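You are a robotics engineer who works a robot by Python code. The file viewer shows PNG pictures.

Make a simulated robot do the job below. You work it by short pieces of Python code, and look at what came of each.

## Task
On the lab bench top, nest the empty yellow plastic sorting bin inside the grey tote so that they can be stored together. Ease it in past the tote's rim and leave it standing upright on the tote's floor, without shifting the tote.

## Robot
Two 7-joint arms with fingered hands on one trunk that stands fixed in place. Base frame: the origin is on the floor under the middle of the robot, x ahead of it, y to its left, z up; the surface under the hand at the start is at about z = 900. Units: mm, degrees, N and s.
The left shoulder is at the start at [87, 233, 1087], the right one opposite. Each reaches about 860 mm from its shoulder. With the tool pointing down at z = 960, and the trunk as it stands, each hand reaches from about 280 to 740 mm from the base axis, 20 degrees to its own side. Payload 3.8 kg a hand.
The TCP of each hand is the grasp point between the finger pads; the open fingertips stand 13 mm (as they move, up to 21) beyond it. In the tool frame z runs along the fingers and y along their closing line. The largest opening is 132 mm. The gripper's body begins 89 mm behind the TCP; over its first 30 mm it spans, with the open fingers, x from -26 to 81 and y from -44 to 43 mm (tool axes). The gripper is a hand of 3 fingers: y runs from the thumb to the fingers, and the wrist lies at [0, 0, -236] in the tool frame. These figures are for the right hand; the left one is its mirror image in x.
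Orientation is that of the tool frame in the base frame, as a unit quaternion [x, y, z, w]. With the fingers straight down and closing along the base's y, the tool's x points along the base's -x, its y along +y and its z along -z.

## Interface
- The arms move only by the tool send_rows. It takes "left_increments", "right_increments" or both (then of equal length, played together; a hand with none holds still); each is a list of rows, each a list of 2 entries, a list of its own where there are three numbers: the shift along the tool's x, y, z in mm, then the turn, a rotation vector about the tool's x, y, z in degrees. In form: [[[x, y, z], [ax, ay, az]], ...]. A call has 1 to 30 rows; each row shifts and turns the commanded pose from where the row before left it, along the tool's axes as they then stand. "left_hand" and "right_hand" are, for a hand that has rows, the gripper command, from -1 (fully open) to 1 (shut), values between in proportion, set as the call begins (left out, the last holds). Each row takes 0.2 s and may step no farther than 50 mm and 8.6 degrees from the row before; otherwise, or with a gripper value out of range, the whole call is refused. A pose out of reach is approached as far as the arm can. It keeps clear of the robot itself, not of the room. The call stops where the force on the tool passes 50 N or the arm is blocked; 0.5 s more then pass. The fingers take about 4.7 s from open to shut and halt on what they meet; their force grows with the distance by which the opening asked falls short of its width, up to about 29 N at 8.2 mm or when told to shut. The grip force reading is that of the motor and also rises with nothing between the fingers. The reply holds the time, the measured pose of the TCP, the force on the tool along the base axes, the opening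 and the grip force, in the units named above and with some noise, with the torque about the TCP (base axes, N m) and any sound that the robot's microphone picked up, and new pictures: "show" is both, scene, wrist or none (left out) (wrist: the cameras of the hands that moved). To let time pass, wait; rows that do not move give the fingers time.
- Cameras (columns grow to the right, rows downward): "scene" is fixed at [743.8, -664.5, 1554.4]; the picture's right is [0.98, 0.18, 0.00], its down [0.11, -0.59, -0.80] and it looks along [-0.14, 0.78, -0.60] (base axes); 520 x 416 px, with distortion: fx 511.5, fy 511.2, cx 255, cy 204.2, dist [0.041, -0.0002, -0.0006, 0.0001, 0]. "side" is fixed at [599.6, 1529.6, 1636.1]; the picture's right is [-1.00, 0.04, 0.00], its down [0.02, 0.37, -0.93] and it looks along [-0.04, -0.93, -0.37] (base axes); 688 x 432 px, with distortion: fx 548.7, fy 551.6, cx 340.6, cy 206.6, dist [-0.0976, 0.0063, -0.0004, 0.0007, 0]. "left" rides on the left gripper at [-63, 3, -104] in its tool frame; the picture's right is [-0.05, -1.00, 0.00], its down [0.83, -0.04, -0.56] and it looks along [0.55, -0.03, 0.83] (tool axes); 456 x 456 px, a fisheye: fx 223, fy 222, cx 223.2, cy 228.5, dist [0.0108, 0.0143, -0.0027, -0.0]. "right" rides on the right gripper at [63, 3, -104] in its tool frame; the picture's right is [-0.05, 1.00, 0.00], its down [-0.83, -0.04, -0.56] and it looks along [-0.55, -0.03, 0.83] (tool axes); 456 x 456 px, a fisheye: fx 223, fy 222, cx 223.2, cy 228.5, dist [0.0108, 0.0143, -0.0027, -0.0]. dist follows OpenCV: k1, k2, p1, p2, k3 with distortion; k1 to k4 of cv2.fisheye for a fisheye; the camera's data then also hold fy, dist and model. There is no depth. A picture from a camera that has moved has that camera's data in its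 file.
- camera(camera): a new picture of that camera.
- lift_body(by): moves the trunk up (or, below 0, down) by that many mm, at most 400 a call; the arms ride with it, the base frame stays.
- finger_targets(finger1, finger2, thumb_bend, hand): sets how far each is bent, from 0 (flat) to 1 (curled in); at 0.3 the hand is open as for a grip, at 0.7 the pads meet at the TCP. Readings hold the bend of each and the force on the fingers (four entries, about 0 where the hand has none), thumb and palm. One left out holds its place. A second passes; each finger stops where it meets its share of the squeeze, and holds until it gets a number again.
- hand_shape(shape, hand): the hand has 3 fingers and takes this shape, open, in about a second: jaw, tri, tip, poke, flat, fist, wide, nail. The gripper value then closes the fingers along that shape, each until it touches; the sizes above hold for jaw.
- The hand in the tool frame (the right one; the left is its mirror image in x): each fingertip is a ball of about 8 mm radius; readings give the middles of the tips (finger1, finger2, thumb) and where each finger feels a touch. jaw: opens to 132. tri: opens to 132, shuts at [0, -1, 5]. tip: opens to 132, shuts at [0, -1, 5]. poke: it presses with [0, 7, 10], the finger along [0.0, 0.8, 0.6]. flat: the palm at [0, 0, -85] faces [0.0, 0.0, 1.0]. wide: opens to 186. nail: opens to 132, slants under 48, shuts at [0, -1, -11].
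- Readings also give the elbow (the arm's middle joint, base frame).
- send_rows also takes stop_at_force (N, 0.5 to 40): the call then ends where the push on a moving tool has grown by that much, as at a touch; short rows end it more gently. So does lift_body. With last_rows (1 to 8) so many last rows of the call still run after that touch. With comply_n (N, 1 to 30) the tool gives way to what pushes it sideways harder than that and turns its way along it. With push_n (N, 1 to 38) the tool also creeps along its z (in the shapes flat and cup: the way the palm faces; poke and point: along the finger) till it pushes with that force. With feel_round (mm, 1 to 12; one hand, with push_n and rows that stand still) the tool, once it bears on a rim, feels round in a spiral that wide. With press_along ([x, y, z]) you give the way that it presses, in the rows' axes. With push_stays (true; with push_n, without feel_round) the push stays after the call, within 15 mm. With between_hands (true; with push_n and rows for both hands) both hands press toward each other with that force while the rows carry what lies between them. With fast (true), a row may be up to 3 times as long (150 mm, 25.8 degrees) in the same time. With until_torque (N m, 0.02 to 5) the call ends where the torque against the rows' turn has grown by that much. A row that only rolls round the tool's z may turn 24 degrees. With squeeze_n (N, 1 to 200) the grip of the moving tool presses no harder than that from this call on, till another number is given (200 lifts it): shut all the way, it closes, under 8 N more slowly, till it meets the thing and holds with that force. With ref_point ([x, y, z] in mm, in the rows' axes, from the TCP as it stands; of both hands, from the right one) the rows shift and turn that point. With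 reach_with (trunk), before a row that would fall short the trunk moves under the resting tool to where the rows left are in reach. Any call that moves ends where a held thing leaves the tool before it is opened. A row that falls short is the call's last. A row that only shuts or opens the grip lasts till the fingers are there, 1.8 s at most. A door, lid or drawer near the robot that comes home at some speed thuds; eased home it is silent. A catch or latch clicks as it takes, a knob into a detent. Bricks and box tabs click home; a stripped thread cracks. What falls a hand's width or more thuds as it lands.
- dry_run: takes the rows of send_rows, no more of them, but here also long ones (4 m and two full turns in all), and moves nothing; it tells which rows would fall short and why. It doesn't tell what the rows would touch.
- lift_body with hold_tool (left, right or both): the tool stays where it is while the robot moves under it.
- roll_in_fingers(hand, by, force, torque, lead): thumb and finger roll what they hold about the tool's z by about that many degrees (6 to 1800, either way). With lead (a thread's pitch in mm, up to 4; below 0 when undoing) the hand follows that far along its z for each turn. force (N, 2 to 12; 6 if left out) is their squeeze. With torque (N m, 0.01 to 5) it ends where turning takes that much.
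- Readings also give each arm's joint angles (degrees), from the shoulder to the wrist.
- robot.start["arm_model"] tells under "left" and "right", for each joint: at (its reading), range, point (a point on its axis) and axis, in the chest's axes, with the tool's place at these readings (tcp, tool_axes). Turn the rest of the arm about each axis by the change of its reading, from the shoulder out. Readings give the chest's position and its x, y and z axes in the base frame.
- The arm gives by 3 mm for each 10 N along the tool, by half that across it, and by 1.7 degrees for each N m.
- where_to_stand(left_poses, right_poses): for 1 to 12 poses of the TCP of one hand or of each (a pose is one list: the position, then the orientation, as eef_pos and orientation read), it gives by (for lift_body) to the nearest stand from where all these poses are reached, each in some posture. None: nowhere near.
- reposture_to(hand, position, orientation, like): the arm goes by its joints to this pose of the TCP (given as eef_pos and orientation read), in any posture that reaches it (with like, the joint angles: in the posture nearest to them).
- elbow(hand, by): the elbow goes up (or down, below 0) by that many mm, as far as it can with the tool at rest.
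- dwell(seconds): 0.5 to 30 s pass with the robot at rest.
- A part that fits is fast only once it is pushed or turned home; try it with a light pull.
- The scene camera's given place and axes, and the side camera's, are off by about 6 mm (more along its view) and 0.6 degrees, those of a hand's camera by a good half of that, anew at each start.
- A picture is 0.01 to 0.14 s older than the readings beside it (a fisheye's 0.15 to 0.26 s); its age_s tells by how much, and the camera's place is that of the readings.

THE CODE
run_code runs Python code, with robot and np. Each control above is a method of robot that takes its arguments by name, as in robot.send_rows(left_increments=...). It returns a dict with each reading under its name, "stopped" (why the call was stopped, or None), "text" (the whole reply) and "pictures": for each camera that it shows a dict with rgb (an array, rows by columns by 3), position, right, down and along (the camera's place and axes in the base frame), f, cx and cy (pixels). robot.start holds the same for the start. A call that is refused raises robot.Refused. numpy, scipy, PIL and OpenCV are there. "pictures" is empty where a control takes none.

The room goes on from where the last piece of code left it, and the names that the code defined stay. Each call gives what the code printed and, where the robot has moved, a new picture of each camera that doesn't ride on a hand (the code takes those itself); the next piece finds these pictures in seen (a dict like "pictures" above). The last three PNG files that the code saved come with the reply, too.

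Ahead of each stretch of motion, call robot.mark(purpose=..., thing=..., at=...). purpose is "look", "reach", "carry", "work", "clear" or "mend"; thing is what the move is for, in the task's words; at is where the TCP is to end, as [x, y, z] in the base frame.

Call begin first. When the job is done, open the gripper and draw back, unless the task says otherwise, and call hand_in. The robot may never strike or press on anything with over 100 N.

Request:
begin()

```text
The code runs in /workdir/runs/start0.
clock: 0.0
left_eef_pos: [547.2, 265.3, 1092.5]
left_orientation: [0.0, 1.0, 0.0, 0.0]
left_ft_force: [-0.6, 0.7, 0.0]
left_moment: [0.0, -0.02, 0.04]
left_finger_gap: 131.9
left_gripper_force: 0.1
left_shape: jaw
left_bend: [0.3, 0.3, 0.3]
left_finger forces: [0.1, 0.0, 0.0, 0.1, 0.0, 0.0]
left_fingertips: [[-12.3, 74.0, 4.5], [11.2, 73.5, 5.2], [0.0, -75.1, 3.9]]
left_joint angles: [126.9, 69.6, -64.9, 77.5, -76.2, 115.2, -48.6]
left_elbow: [326.6, 420.9, 1196.6]
right_eef_pos: [459.4, -214.9, 1135.5]
right_orientation: [0.001, 1.0, 0.0, -0.001]
right_ft_force: [-0.4, 0.0, -0.6]
right_moment: [-0.02, 0.01, 0.0]
right_finger_gap: 131.7
right_gripper_force: 0.0
right_shape: jaw
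right_bend: [0.3, 0.3, 0.3]
right_finger forces: [0.1, 0.0, 0.0, 0.1, 0.0, 0.2]
right_fingertips: [[12.2, 74.6, 5.6], [-12.6, 74.7, 5.6], [0.0, -75.2, 4.5]]
right_joint angles: [137.7, 73.4, -68.9, 93.8, -61.7, 114.6, 149.1]
right_elbow: [301.2, -429.3, 1233.9]
trunk travel left (down, up): [-376.0, 105.0]
chest position: [39.2, -0.6, 1075.4]
chest axes: [[0.8937, -0.0002, -0.4486], [0.0002, 1.0, 0.0], [0.4486, -0.0001, 0.8937]]
at 0 s; pictures: scene, side
```

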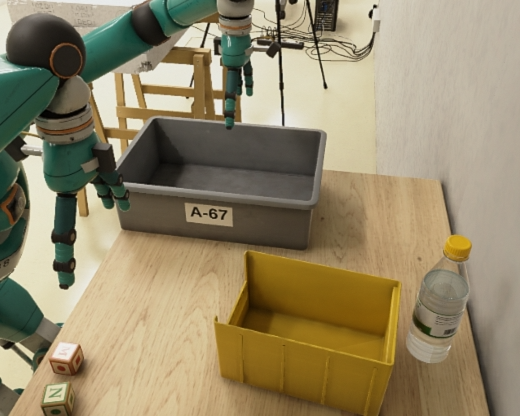

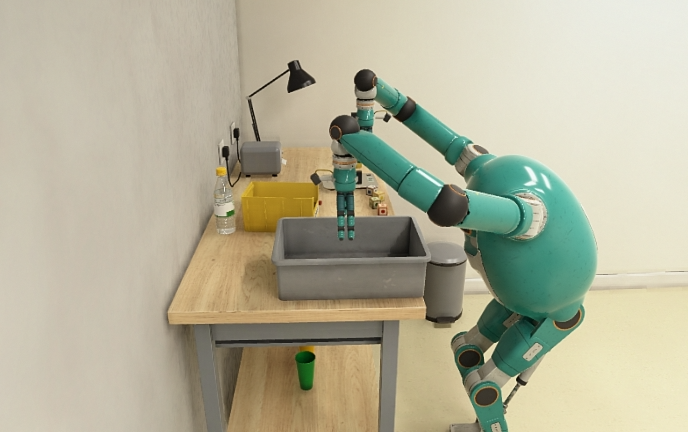

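```python
from PIL import Image
import cv2
print(robot.start.keys())
P={}
for c in ['scene','side','left','right']:
    r=robot.camera(camera=c)
    P[c]=r['pictures'][c]
    print(c,{k:v for k,v in P[c].items() if k!='rgb'})
def save(p,name,s=2,box=None):
    im=Image.fromarray(p['rgb'] if isinstance(p,dict) else p)
    if box: im=im.crop(box)
    im=im.resize((int(im.width*s),int(im.height*s)),Image.LANCZOS); im.save(name)
save(P['scene'],'scene.png',2.5)
save(P['left'],'left.png',2)
save(P['right'],'right.png',2)
print(robot.start['arm_model'])
```

```text
dict_keys(['stopped', 'text', 'clock', 'left_eef_pos', 'left_orientation', 'left_ft_force', 'left_moment', 'left_finger_gap', 'left_gripper_force', 'left_shape', 'left_bend', 'left_finger forces', 'left_fingertips', 'left_joint angles', 'left_elbow', 'right_eef_pos', 'right_orientation', 'right_ft_force', 'right_moment', 'right_finger_gap', 'right_gripper_force', 'right_shape', 'right_bend', 'right_finger forces', 'right_fingertips', 'right_joint angles', 'right_elbow', 'trunk travel left (down, up)', 'chest position', 'chest axes', 'pictures', 'arm_model'])
scene {'position': array([ 743.8, -664.5, 1554.4]), 'right': array([0.9837, 0.1799, 0.    ]), 'down': array([ 0.1086, -0.5936, -0.7974]), 'along': array([-0.1434,  0.7844, -0.6035]), 'f': 511.5, 'cx': 255.0, 'cy': 204.2, 'fy': 511.2, 'dist': array([ 0.041 , -0.0002, -0.0006,  0.0001,  0.    ]), 'model': 'radial', 'age_s': 0.078}
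side {'position': array([ 599.6, 1529.6, 1636.1]), 'right': array([-0.9991,  0.0433,  0.    ]), 'down': array([ 0.0162,  0.3737, -0.9274]), 'along': array([-0.0402, -0.9266, -0.374 ]), 'f': 548.7, 'cx': 340.6, 'cy': 206.6, 'fy': 551.6, 'dist': array([-0.0976,  0.0063, -0.0004,  0.0007,  0.    ]), 'model': 'radial', 'age_s': 0.081}
left {'position': array([ 609.9,  268.3, 1195.4]), 'right': array([ 0.0515, -0.9986, -0.0012]), 'down': array([-0.8308, -0.0436,  0.5549]), 'along': array([-0.5542, -0.0276, -0.8319]), 'f': 223.0, 'cx': 223.2, 'cy': 228.5, 'fy': 222.0, 'dist': array([ 0.0108,  0.0143, -0.0027, -0.    ]), 'model': 'fisheye', 'age_s': 0.217}
right {'position': array([ 396.4, -209.6, 1237.7]), 'right': array([5.400e-02, 9.986e-01, 9.000e-04]), 'down': array([ 0.8301, -0.0454,  0.5559]), 'along': array([ 0.5551, -0.0292, -0.8313]), 'f': 223.0, 'cx': 223.2, 'cy': 228.5, 'fy': 222.0, 'dist': array([ 0.0108,  0.0143, -0.0027, -0.    ]), 'model': 'fisheye', 'age_s': 0.21}
{'left': {'at': [126.89, 69.58, -64.87, 77.52, -76.17, 115.16, -48.65], 'range': [[-66.0, 170.0], [-23.0, 147.0], [-147.0, 147.0], [2.0, 144.0], [-164.0, 164.0], [-115.0, 115.0], [-172.0, 172.0]], 'point': [[20.0, 173.9, 0.0], [36.3, 233.3, 31.2], [83.5, 296.0, 87.7], [203.1, 420.0, 236.4], [254.8, 386.7, 314.9], [339.2, 265.8, 453.5], [363.8, 265.8, 404.4]], 'axis': [[0.0, -0.9553, -0.2955], [-0.6003, -0.2364, 0.7641], [-0.488, -0.6486, -0.5841], [0.8125, -0.0932, -0.5754], [-0.4167, 0.5974, -0.6852], [0.5901, 0.7511, 0.296], [-0.4487, 0.0003, 0.8937]], 'slides': [False, False, False, False, False, False, False], 'tcp': [445.2, 265.7, 242.3], 'tool_axes': [[-0.8937, -0.0007, -0.4487], [-0.0005, 1.0, -0.0006], [0.4487, -0.0003, -0.8937]]}, 'right': {'at': [137.66, 73.43, -68.93, 93.84, -61.7, 114.57,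 149.13], 'range': [[-66.0, 170.0], [-23.0, 147.0], [-147.0, 147.0], [2.0, 144.0], [-164.0, 164.0], [-115.0, 115.0], [-172.0, 172.0]], 'point': [[20.0, -173.9, 0.0], [33.7, -232.4, 33.9], [69.9, -297.5, 95.6], [162.0, -427.6, 258.1], [195.6, -371.7, 333.6], [242.3, -213.9, 451.4], [267.0, -213.9, 402.2]], 'axis': [[0.0, -0.9553, 0.2955], [0.7392, -0.199, -0.6434], [0.3743, -0.6729, 0.6381], [-0.8911, -0.0704, 0.4484], [0.2311, 0.7798, 0.5819], [-0.7664, 0.5144, -0.3848], [0.449, 0.0005, -0.8935]], 'slides': [False, False, False, False, False, False, False], 'tcp': [348.5, -213.8, 240.2], 'tool_axes': [[-0.8935, 0.0015, -0.449], [0.0011, 1.0, 0.0011], [0.449, 0.0005, -0.8935]]}}
at 0 s; pictures: scene.png, left.png, right.png
```

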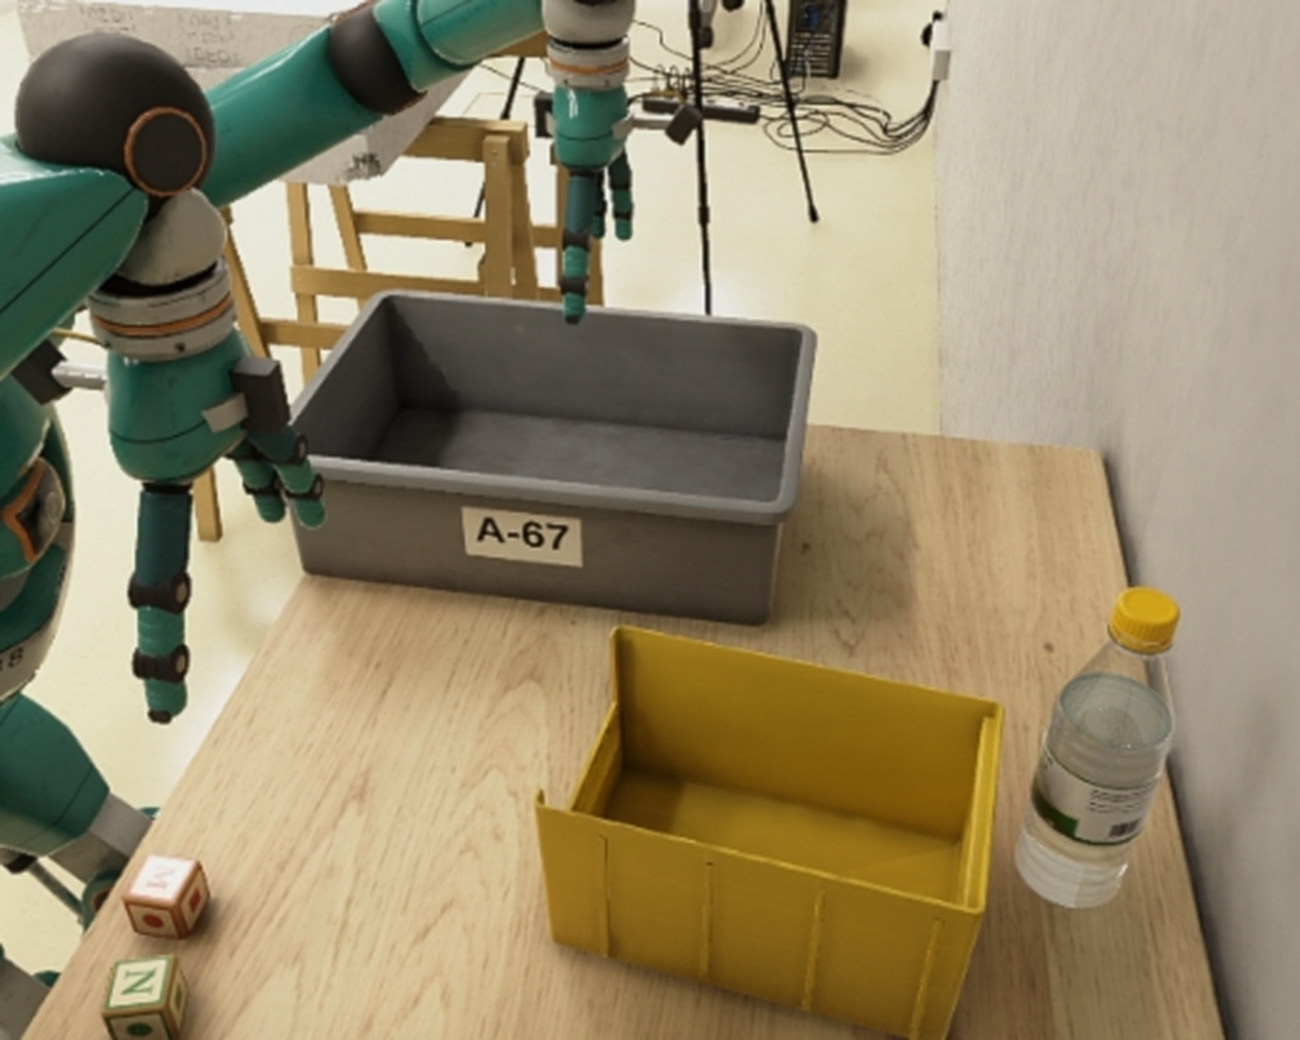

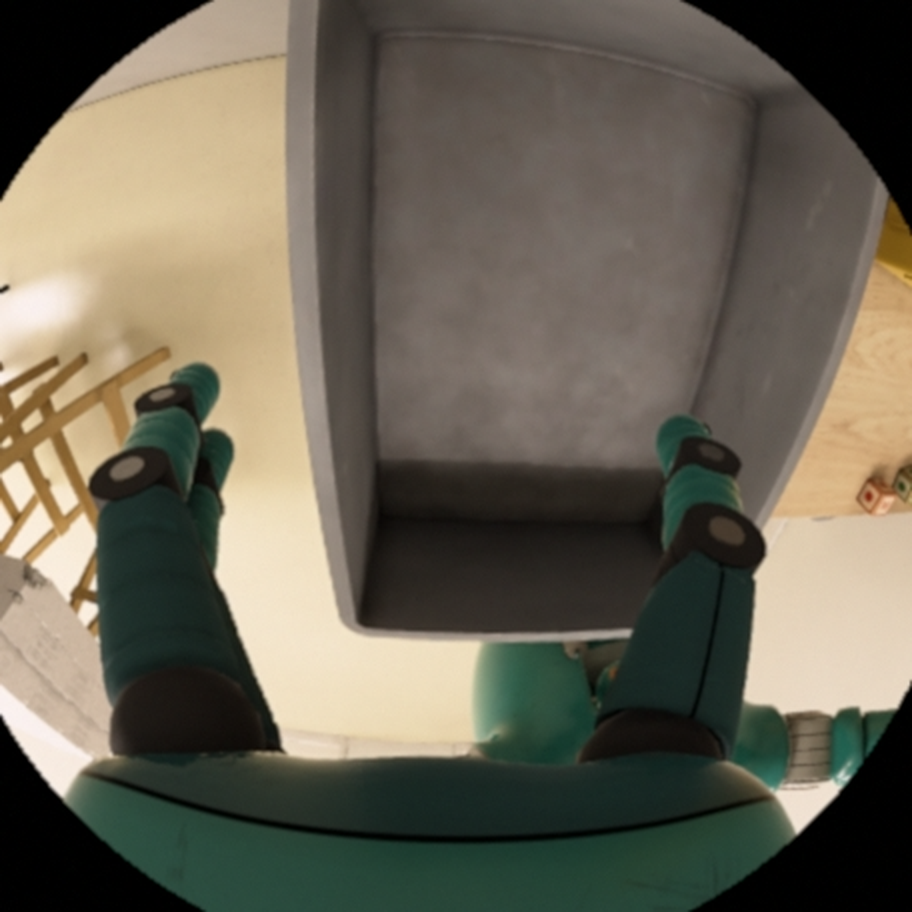

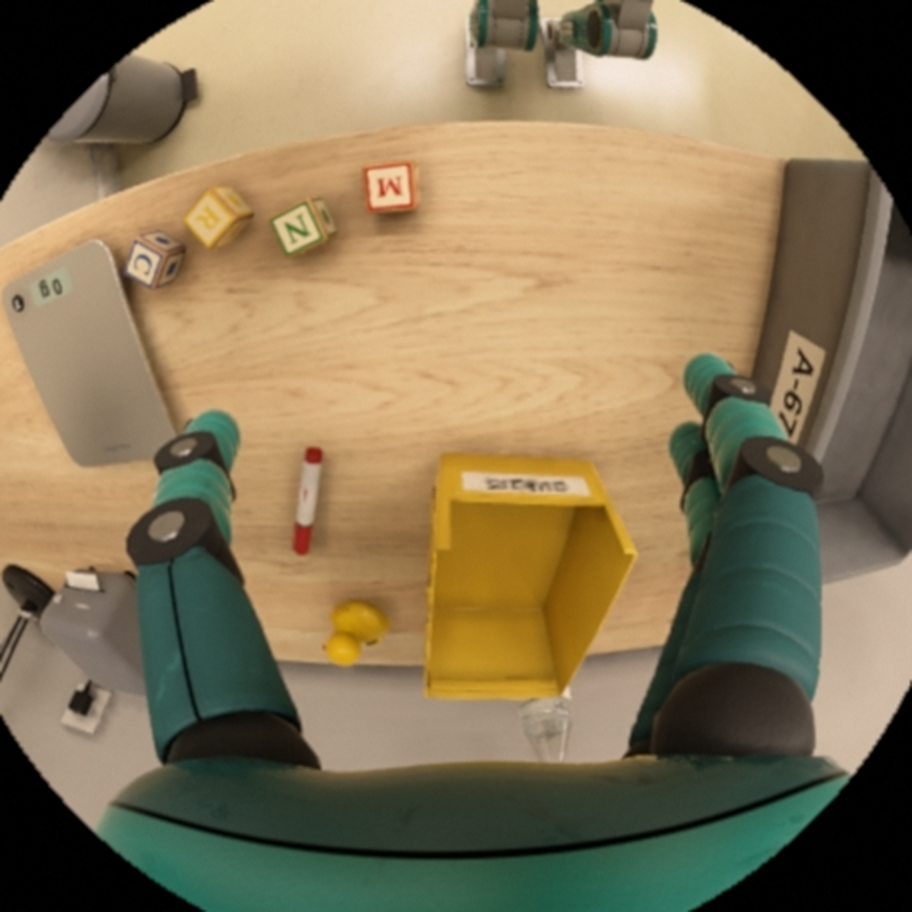

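```python
save(P['scene'],'a.png',5,(200,230,420,416))
save(P['side'],'b.png',5,(200,150,450,330))
save(P['right'],'c.png',7,(195,210,335,370))
```

```text
at 0 s; pictures: a.png, b.png, c.png
```

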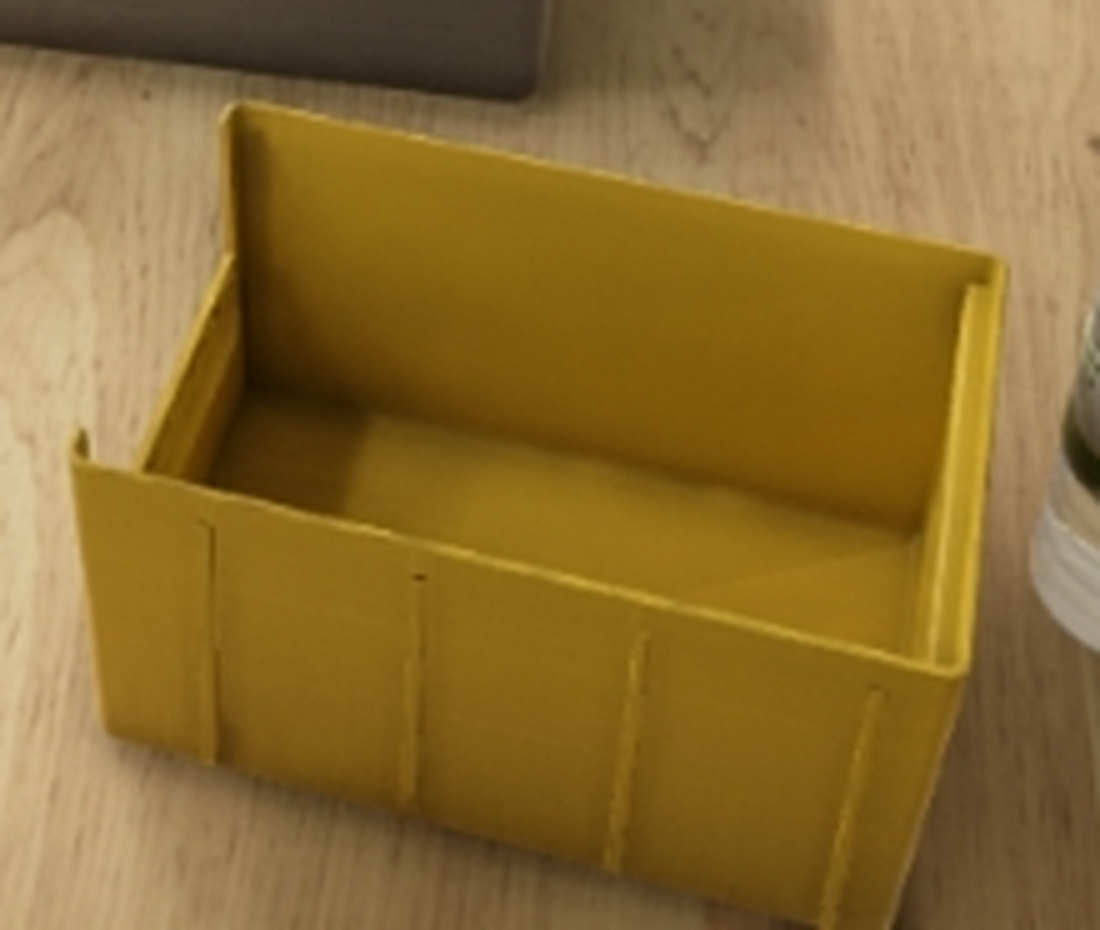

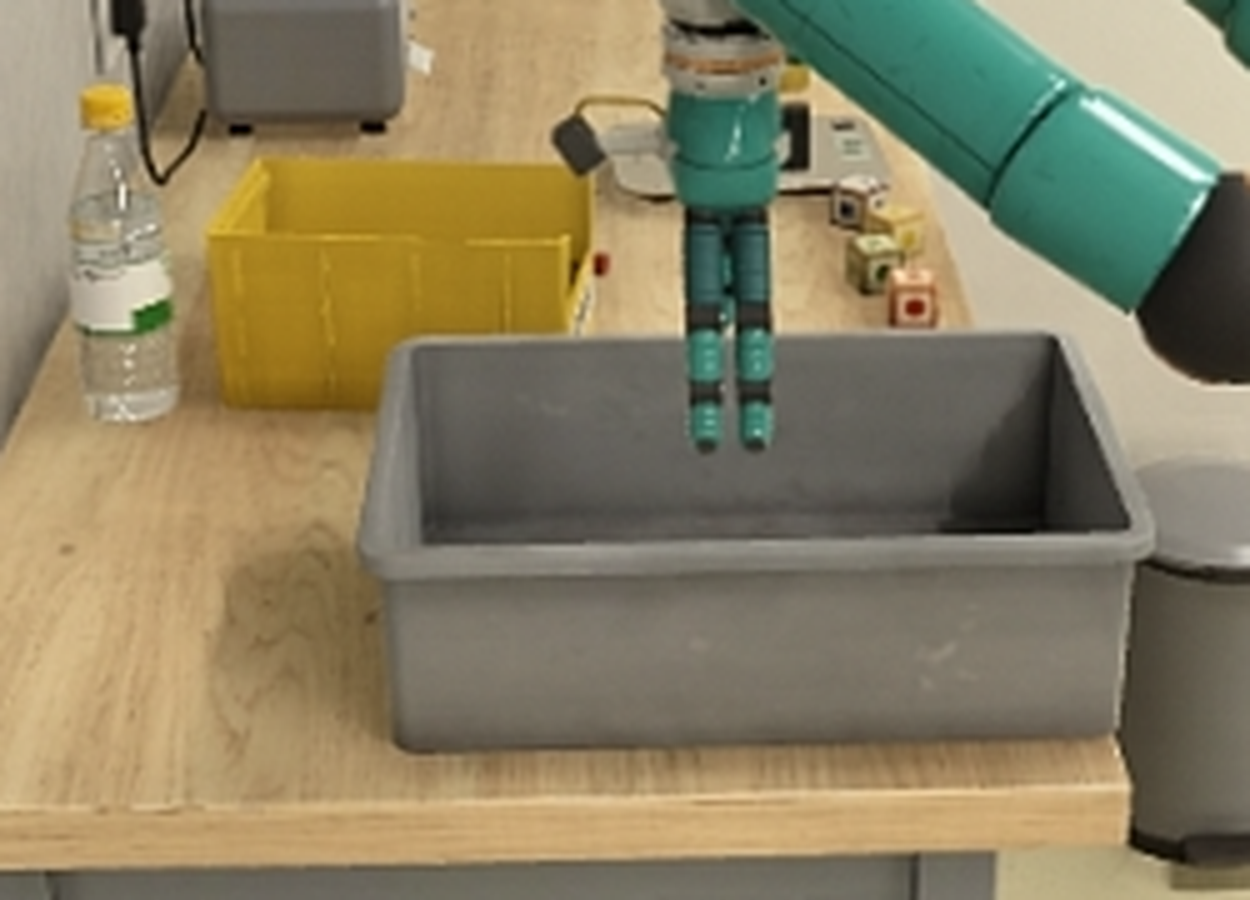

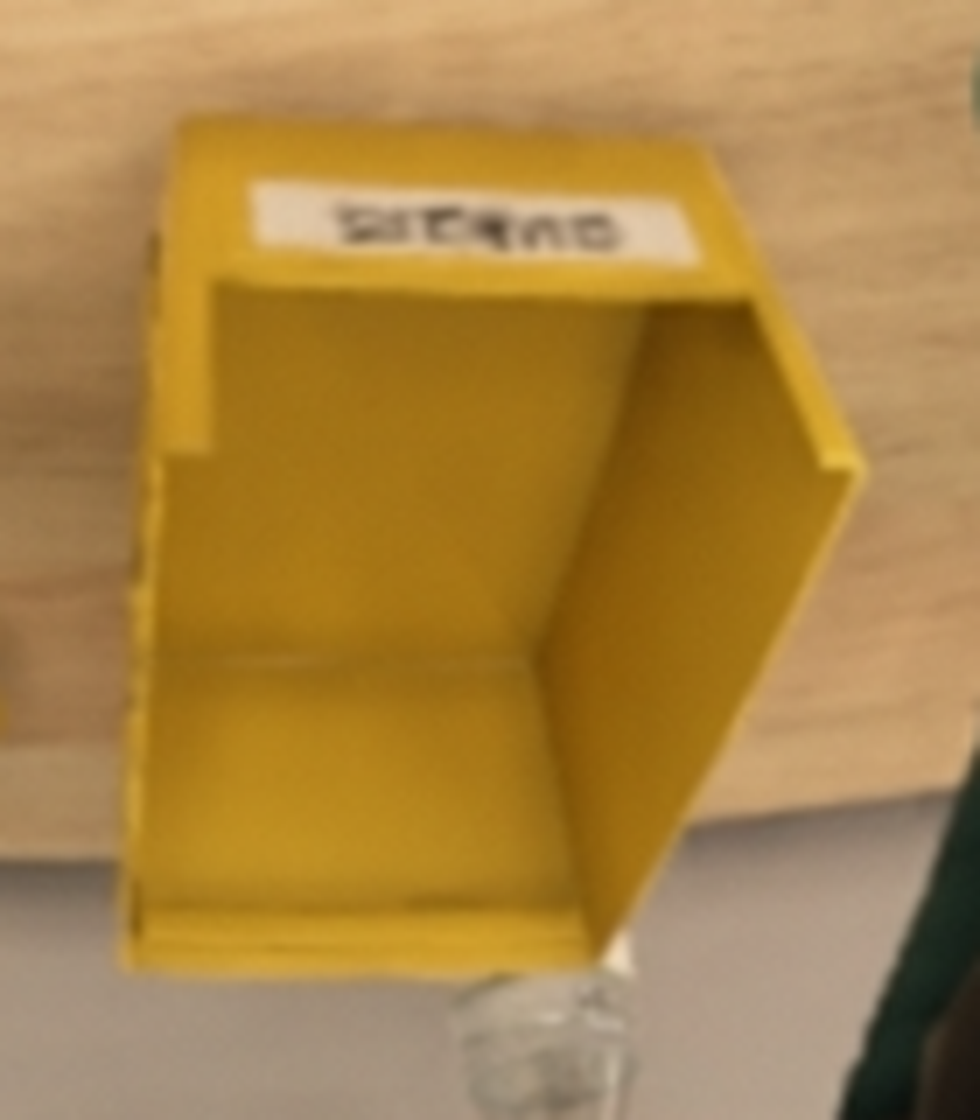

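```python
def KD(p):
    return np.array([[p['f'],0,p['cx']],[0,p['fy'],p['cy']],[0,0,1.]]),np.array(p['dist'],float)
def Rm(p): return np.array([p['right'],p['down'],p['along']],float)
def ray(p,uv):
    K,D=KD(p); pt=np.array([[uv]],float)
    n=(cv2.fisheye.undistortPoints(pt,K,D) if p['model']=='fisheye' else cv2.undistortPoints(pt,K,D))[0,0]
    d=Rm(p).T@np.array([n[0],n[1],1]); return np.array(p['position'],float),d/np.linalg.norm(d)
def proj(p,X):
    K,D=KD(p); X=np.atleast_2d(X).astype(float); c=(X-p['position'])@Rm(p).T
    if p['model']=='fisheye':
        r=np.hypot(c[:,0],c[:,1]); th=np.arctan2(r,c[:,2]); td=th*(1+D[0]*th**2+D[1]*th**4+D[2]*th**6+D[3]*th**8)
        return np.c_[K[0,0]*td*c[:,0]/r+K[0,2],K[1,1]*td*c[:,1]/r+K[1,2]]
    return cv2.projectPoints(c,np.zeros(3),np.zeros(3),K,D)[0][:,0]
def onz(p,uv,z):
    o,d=ray(p,uv); return o+d*(z-o[2])/d[2]
def tri(obs):
    A=np.zeros((3,3));b=np.zeros(3);rs=[ray(p,uv) for p,uv in obs]
    for o,d in rs:
        M=np.eye(3)-np.outer(d,d);A+=M;b+=M@o
    X=np.linalg.solve(A,b)
    return X.round(1),[round(float(np.linalg.norm(np.cross(X-o,d))),1) for o,d in rs]
def U(uv,s,o): return ((uv[0]+.5)/s-.5+o[0],(uv[1]+.5)/s-.5+o[1])
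a=lambda *uv:(P['scene'],U(uv,5,(200,230)))
b=lambda *uv:(P['side'],U(uv,5,(200,150)))
c=lambda *uv:(P['right'],U(uv,7,(195,210)))
s_=lambda *uv:(P['scene'],U(uv,2.5,(0,0)))
l_=lambda *uv:(P['left'],U(uv,2,(0,0)))
r_=lambda *uv:(P['right'],U(uv,2,(0,0)))
print('bin top near-left',tri([a(232,104),b(568,240),c(864,468)]))
print('bin top far-left',tri([a(1003,260),b(210,236),c(600,972)]))
print('bin top far-right',tri([a(963,675),b(258,160),c(126,968)]))
print('bin top near-right',tri([a(74,460),b(592,166),c(158,455)]))
print('bin bot near-right',tri([a(108,735),c(180,120)]))
for z in (900,):
    print('bot near-left',onz(*c(703,143),z),'near right',onz(*c(180,120),z),onz(*a(108,735),z),'far-left',onz(*b(225,405),z))
print('tote far-left',tri([s_(817,326),b(358,556)]))
print('tote far-right',tri([s_(792,510),b(398,338)]))
print('tote near-left',tri([s_(377,290),b(1158,535),l_(345,635)]))
print('tote near-right',onz(*b(1070,330),1030))
print('tote bot',onz(*s_(768,624),900),onz(*s_(303,572),900),onz(*b(398,752),900),onz(*b(1115,735),900))
print('bottle cap',tri([s_(1147,605),b(106,92)]))
print('table corner',tri([s_(1098,450),(P['side'],(168,313))]))
print('knot',tri([s_(1048,647),b(67,548)]))
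print('left tips', tri([s_(625,232),b(706,440)]))
```

```text
bin top near-left (array([ 622.7,  -84.9, 1020.8]), [3.6, 8.0, 8.6])
bin top far-left (array([ 851.7, -111.2, 1020.4]), [4.5, 10.3, 8.9])
bin top far-right (array([ 836., -256., 1019.]), [4.0, 9.0, 7.0])
bin top near-right (array([ 607.7, -229.5, 1018.8]), [3.0, 8.8, 8.3])
bin bot near-right (array([ 616.3, -229.1,  897.7]), [3.5, 3.5])
bot near-left [632.75433396 -85.82801032 900.        ] near right [ 617.70596312 -226.52413057  900.        ] [ 614.87440296 -233.98869268  900.        ] far-left [ 841.01133132 -100.42887984  900.        ]
tote far-left (array([ 718.6,  329.6, 1012.3]), [0.9, 0.9])
tote far-right (array([ 717.7,   59.7, 1013. ]), [3.4, 3.4])
tote near-left (array([ 322.1,  328.1, 1011.9]), [1.7, 2.0, 2.3])
tote near-right [ 330.07539218  104.96976875 1030.        ]
tote bot [710.70309636  64.18388983 900.        ] [340.30821002  59.15148344 900.        ] [703.24837053 328.11677789 900.        ] [337.19414893 327.85128245 900.        ]
bottle cap (array([ 909.2, -120. , 1108.7]), [4.9, 4.9])
table corner (array([980.3, 364. , 890.3]), [2.0, 2.0])
knot (array([915.8,  83.1, 893.3]), [2.7, 2.7])
left tips (array([ 547.7,  345.1, 1078.7]), [0.1, 0.1])
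at 0 s; pictures: none, as the robot has not moved
```

```python
from scipy.spatial.transform import Rotation as Rot
from PIL import ImageDraw
def tips(st,h):
    R=Rot.from_quat(st[h+'_orientation']); return R.apply(np.array(st[h+'_fingertips']))+np.array(st[h+'_eef_pos'])
TL=tips(robot.start,'left');TR=tips(robot.start,'right')
def overlay(p,name,pts=None,lines=None,s=3,box=None):
    im=Image.fromarray(p['rgb']); o=(0,0)
    if box: im=im.crop(box); o=box[:2]
    im=im.resize((int(im.width*s),int(im.height*s)),Image.LANCZOS); d=ImageDraw.Draw(im)
    f=lambda X:((proj(p,X)-o+.5)*s-.5)
    if pts is not None:
        for u,v in f(pts): d.ellipse((u-3,v-3,u+3,v+3),outline='red')
    for A,B in (lines or []):
        q=f(np.linspace(A,B,20)); d.line([tuple(x) for x in q],fill='red',width=1)
    im.save(name)
overlay(P['scene'],'a.png',np.r_[TL,TR],s=5,box=(30,70,340,310))
overlay(P['side'],'b.png',np.r_[TL,TR],s=7,box=(260,170,440,320))
overlay(P['left'],'c.png',np.r_[TL],s=2.5)
```

```text
at 0 s; pictures: a.png, b.png, c.png
```

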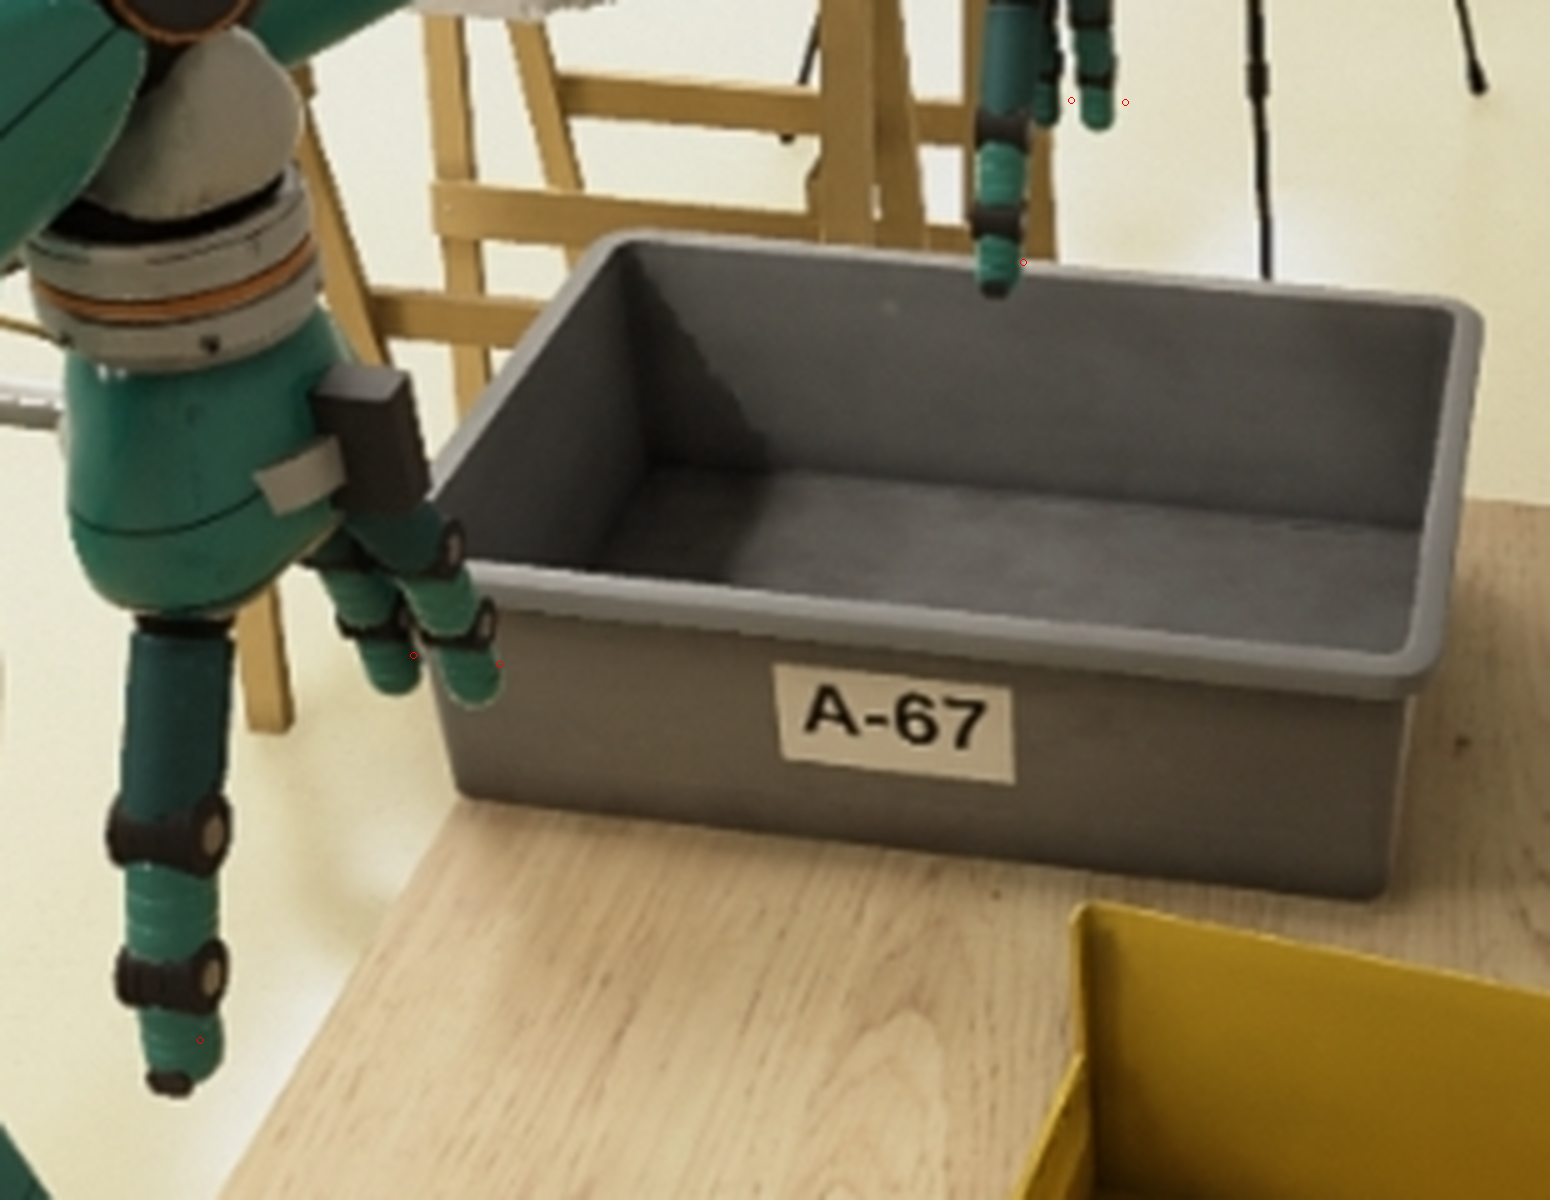

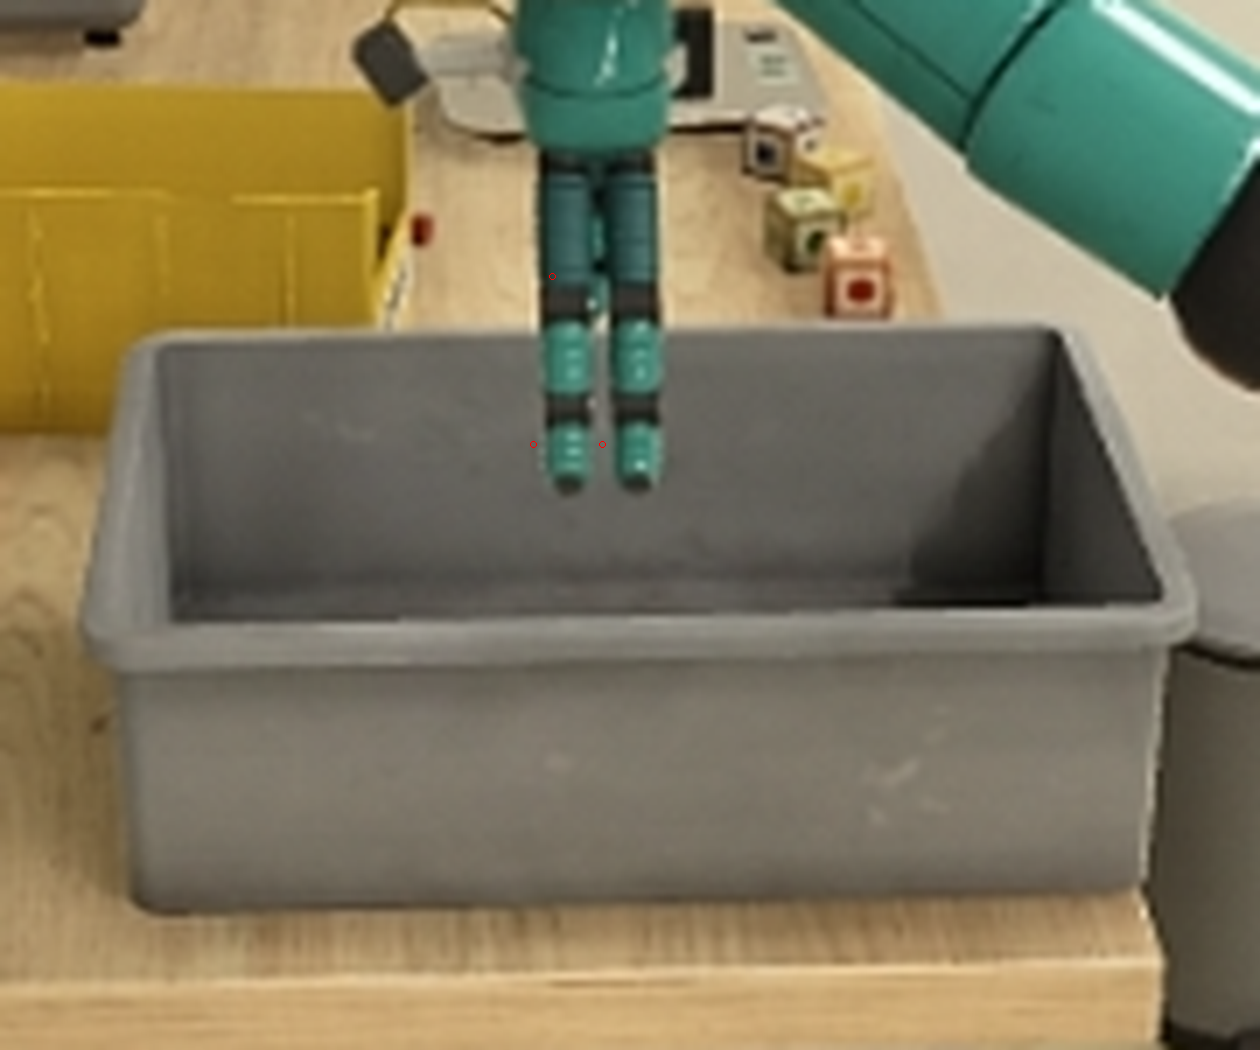

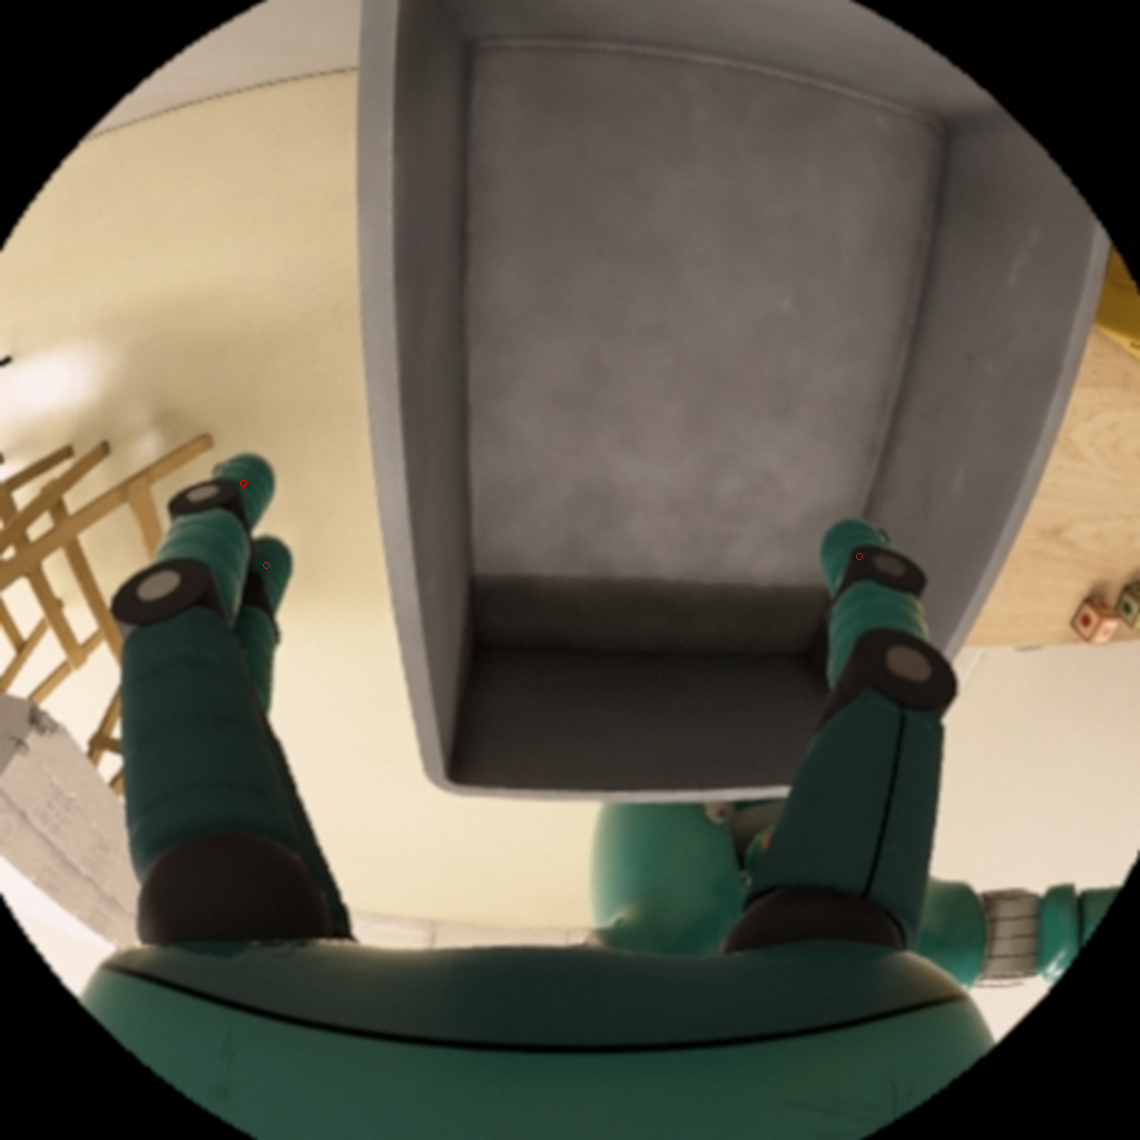

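```python
from scipy.optimize import least_squares
A=lambda *uv:('scene',U(uv,5,(200,230)))
A2=lambda *uv:('scene',U(uv,5,(30,70)))
B=lambda *uv:('side',U(uv,5,(200,150)))
B2=lambda *uv:('side',U(uv,7,(260,170)))
C=lambda *uv:('right',U(uv,7,(195,210)))
S=lambda *uv:('scene',U(uv,2.5,(0,0)))
L=lambda *uv:('left',U(uv,2.5,(0,0)))
R_=lambda *uv:('right',U(uv,2,(0,0)))
known=[(TL[0],[A2(1098,111),B2(569,463),L(246,482)]),(TL[1],[A2(1044,108),B2(637,463),L(267,561)]),(TL[2],[A2(998,272),L(853,552)]),
 (TR[0],[A2(392,666),R_(710,379)]),(TR[1],[A2(473,677),R_(690,443)]),(TR[2],[A2(181,1046),R_(212,437)])]
unk={'nl':[A(232,104),B(568,240),C(864,468)],'fl':[A(1003,260),B(210,236),C(600,972)],'fr':[A(963,675),B(258,160),C(126,968)],'nr':[A(74,460),B(592,166),C(158,455)],
'bnr':[A(108,735),C(180,120)],
't_fl':[S(817,326),B(358,556)],'t_fr':[S(792,510),B(398,338)],'t_nl_in':[A2(622,243),B2(1162,604),L(447,779)],
't_floor_nl':[A2(652,465),L(474,647)],
'corner':[S(1098,450),('side',(168,313))],'knot':[S(1048,647),B(67,548)],
'M':[S(163,878),B2(857,249),R_(390,187)],'N':[S(138,982),B2(803,200),R_(298,229)],
't_bnr':[A2(460,797),R_(786,160)],'label1':[A2(784,758),R_(790,331)],'label2':[A2(773,663),R_(825,349)],
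}
names=['scene','side','left','right']
def adj(p,x):
    q=dict(p); R=Rot.from_rotvec(np.radians(x[3:6])).as_matrix()
    q['position']=p['position']+x[:3]
    for k in('right','down','along'): q[k]=R@p[k]
    return q
X0=np.array([tri([(P[n],uv) for n,uv in o])[0] for o in unk.values()])
def res(x):
    Q={n:adj(P[n],x[6*i:6*i+6]) for i,n in enumerate(names)}; r=[]
    for i,n in enumerate(names):
        k=1 if i<2 else .55
        r+=list(x[6*i:6*i+3]/(5*k))+list(x[6*i+3:6*i+6]/(.5*k))
    for X,o in known:
        for n,uv in o: r+=list((proj(Q[n],X)[0]-uv)/(0.8 if n in('scene','side') else 2))
    for X,o in zip(x[24:].reshape(-1,3),unk.values()):
        for n,uv in o: r+=list((proj(Q[n],X)[0]-uv)/0.8)
    return np.array(r)
sol=least_squares(res,np.r_[np.zeros(24),X0.ravel()],loss='soft_l1')
print(sol.x[:24].reshape(4,6).round(2),np.abs(sol.fun).max(),np.sqrt((sol.fun**2).mean()))
CAL={n:sol.x[6*i:6*i+6] for i,n in enumerate(names)}
Q={n:adj(P[n],CAL[n]) for n in names}
W=dict(zip(unk,sol.x[24:].reshape(-1,3)))
for k,v in W.items(): print(k,v.round(1))
for uv in [(470,44),(942,125),(474,647),(812,655)]: print('floor',onz(Q['left'],L(*uv)[1],903).round(1))
for uv in [(622,243),(1455,310),(1405,655)]: print('rim in',onz(Q['scene'],A2(*uv)[1],W['t_nl_in'][2]).round(1))
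for uv in [(160,347),(1058,329),(1162,604),(168,625)]: print('rim in',onz(Q['side'],B2(*uv)[1],W['t_nl_in'][2]).round(1))
print('bottle cap',tri([(Q['scene'],S(1147,605)[1]),(Q['side'],B(106,92)[1])]))
```

```text
[[ 0.86 -2.89  2.5   0.17 -0.11 -0.55]
 [ 2.68  4.36  0.29 -0.38 -0.34  0.3 ]
 [ 0.18 -0.69  1.9  -0.04  0.01  0.03]
 [ 3.34 -4.04 -0.35 -0.14  0.06 -0.09]] 1.4699740352620871 0.41935760443148357
nl [ 631.9  -89.4 1025.5]
fl [ 862.4 -115.7 1024.2]
fr [ 845.2 -260.9 1023.7]
nr [ 616.4 -234.3 1024.4]
bnr [ 620.4 -231.6  900.2]
t_fl [ 730.9  326.4 1019. ]
t_fr [ 729.7   54.4 1020.9]
t_nl_in [ 346.5  316.6 1017.3]
t_floor_nl [346.3 314.2 901.8]
corner [993.6 360.8 896.9]
knot [927.6  78.7 901. ]
M [ 392.2 -249.7  933. ]
N [ 411.8 -314.9  934.1]
t_bnr [345.1  72.  893.7]
label1 [486.9  62.2 942. ]
label2 [485.5  64.  985.3]
floor [715.6 315.7 903. ]
floor [717.6  65.  903. ]
floor [346.8 314.1 903. ]
floor [347.3  59.4 903. ]
rim in [ 345.4  316.6 1017.3]
rim in [ 718.9  320.6 1017.3]
rim in [ 718.9   66.7 1017.3]
rim in [ 719.    60.5 1017.3]
rim in [ 344.2   61.  1017.3]
rim in [ 346.8  315.3 1017.3]
rim in [ 701.1  313.6 1017.3]
bottle cap (array([ 920.2, -125.5, 1117.2]), [0.4, 0.4])
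at 0 s; pictures: none, as the robot has not moved
```

```python
st=robot.start
def tool_pt(h,uv,xp):
    o,d=ray(Q[h],uv); R=Rot.from_quat(st[h+'_orientation']).inv()
    o=R.apply(o-np.array(st[h+'_eef_pos'])); d=R.apply(d); return (o+d*(xp-o[0])/d[0]).round(1)
for n,uv,xp in [('f tip',(246,482),-12),('f DIP',(202,494),-22),('f PIP',(158,586),-23),('f MCP',(235,915),-14),('t tip',(853,552),0),('t DIP',(890,566),-11),('t PIP',(908,664),-12),('t MCP',(812,965),-2)]:
    print(n,tool_pt('left',L(*uv)[1],xp))
ctr=(W['nl']+W['fl']+W['fr']+W['nr'])/4
ax=(W['fl']-W['nl']+W['fr']-W['nr'])/2; yaw=np.degrees(np.arctan2(ax[1],ax[0])); print(ctr,yaw,np.linalg.norm(ax),np.linalg.norm(W['nl']-W['nr']),np.linalg.norm(W['fl']-W['fr']))
R0=Rot.from_quat([0,1,0,0])
def ori(yaw,tilt=0,roll=0): return Rot.from_euler('z',yaw,degrees=True)*Rot.from_euler('x',roll,degrees=True)*Rot.from_euler('y',-tilt,degrees=True)*R0
for t in (0,10,20,30):
    q=list(ori(yaw,t).as_quat()); q2=list(ori(0,t).as_quat())
    r=robot.where_to_stand(right_poses=[[739,-175,1005]+q,[735,-170,1160]+q,[540,180,1160]+q2,[540,180,1005]+q2])
    print(t,ori(yaw,t).apply([0,0,1]).round(2),r['text'])
```

```text
f tip [-12.   73.5   4.1]
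f DIP [-22.   66.8 -22.4]
f PIP [-23.   55.5 -52.8]
f MCP [-14.   29.1 -90. ]
t tip [  0.  -75.3   4.5]
t DIP [-11.  -68.8 -19.3]
t PIP [-12.  -55.  -50.2]
t MCP [ -2.  -28.8 -89.6]
[ 738.98517394 -175.06703663 1024.423088  ] -6.583984448446544 231.18730774084221 145.74195338690905 146.17978346742086
0 [ 0.  0. -1.] by: None
10 [ 0.17 -0.02 -0.98] by: None
20 [ 0.34 -0.04 -0.94] by: None
30 [ 0.5  -0.06 -0.87] by: None
at 0 s; pictures: scene, side
```

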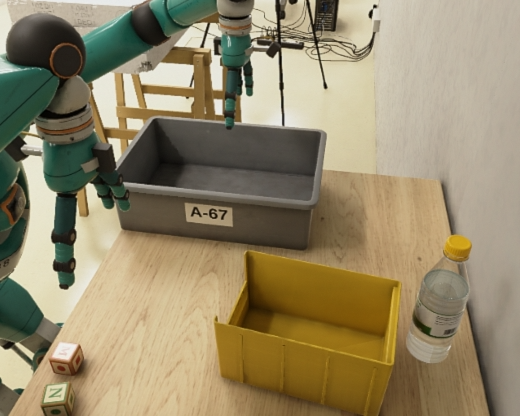

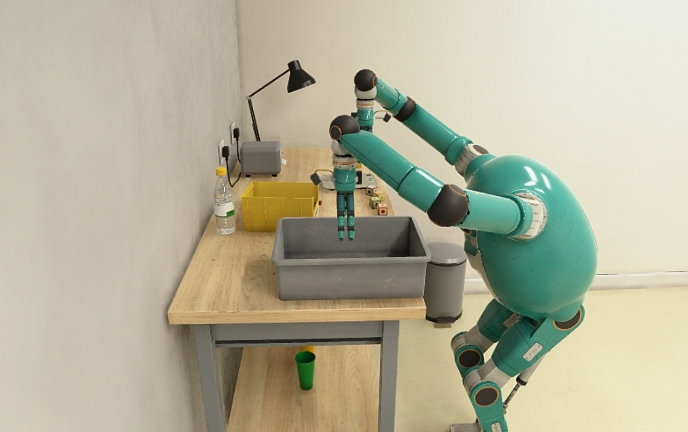

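```python
for t in (0,15,30):
    q=list(ori(yaw,t).as_quat()); q2=list(ori(0,t).as_quat())
    print(t,[robot.where_to_stand(right_poses=[p])['text'] for p in [[739,-175,1005]+q,[735,-170,1150]+q,[650,-120,1150]+q,[540,180,1150]+q2,[500,155,1150]+q2,[540,180,1005]+q2,[500,155,1005]+q2]])
AM=robot.start['arm_model']
def fk(h,q,cp=None,ca=None):
    m=AM[h]; cp=np.array(st['chest position'] if cp is None else cp); ca=np.array(st['chest axes'] if ca is None else ca).T
    R=np.eye(3);t=np.zeros(3);pts=[]
    for i in range(7):
        p=np.array(m['point'][i]);a_=np.array(m['axis'][i]);a_=a_/np.linalg.norm(a_)
        pts.append(R@p+t)
        Ri=Rot.from_rotvec(a_*np.radians(q[i]-m['at'][i])).as_matrix()
        t=t+R@(p-Ri@p);R=R@Ri
    return ca@(R@np.array(m['tcp'])+t)+cp, ca@R@np.array(m['tool_axes']).T, np.array(pts)@ca.T+cp
p,R,pts=fk('right',st['right_joint angles']);print(p,R.round(2),pts.round(0))
print(np.linalg.norm(pts[3]-pts[1]),np.linalg.norm(pts[5]-pts[3]))
```

```text
0 ['by: None', 'by: None', 'by: None', 'by: None', 'by: None', 'by: None', 'by: 0.0']
15 ['by: None', 'by: None', 'by: None', 'by: None', 'by: None', 'by: 0.0', 'by: 0.0']
30 ['by: 0.0', 'by: None', 'by: 0.0', 'by: None', 'by: 100.0', 'by: 0.0', 'by: 0.0']
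[ 458.35504558 -214.32868059 1134.16973897] [[-1.  0.  0.]
 [ 0.  1.  0.]
 [-0.  0. -1.]] [[  57. -175. 1066.]
 [  84. -233. 1091.]
 [ 145. -298. 1130.]
 [ 300. -428. 1234.]
 [ 364. -372. 1286.]
 [ 458. -214. 1371.]
 [ 458. -214. 1316.]]
323.77096858989006 299.1262925291753
at 0 s; pictures: scene, side
```

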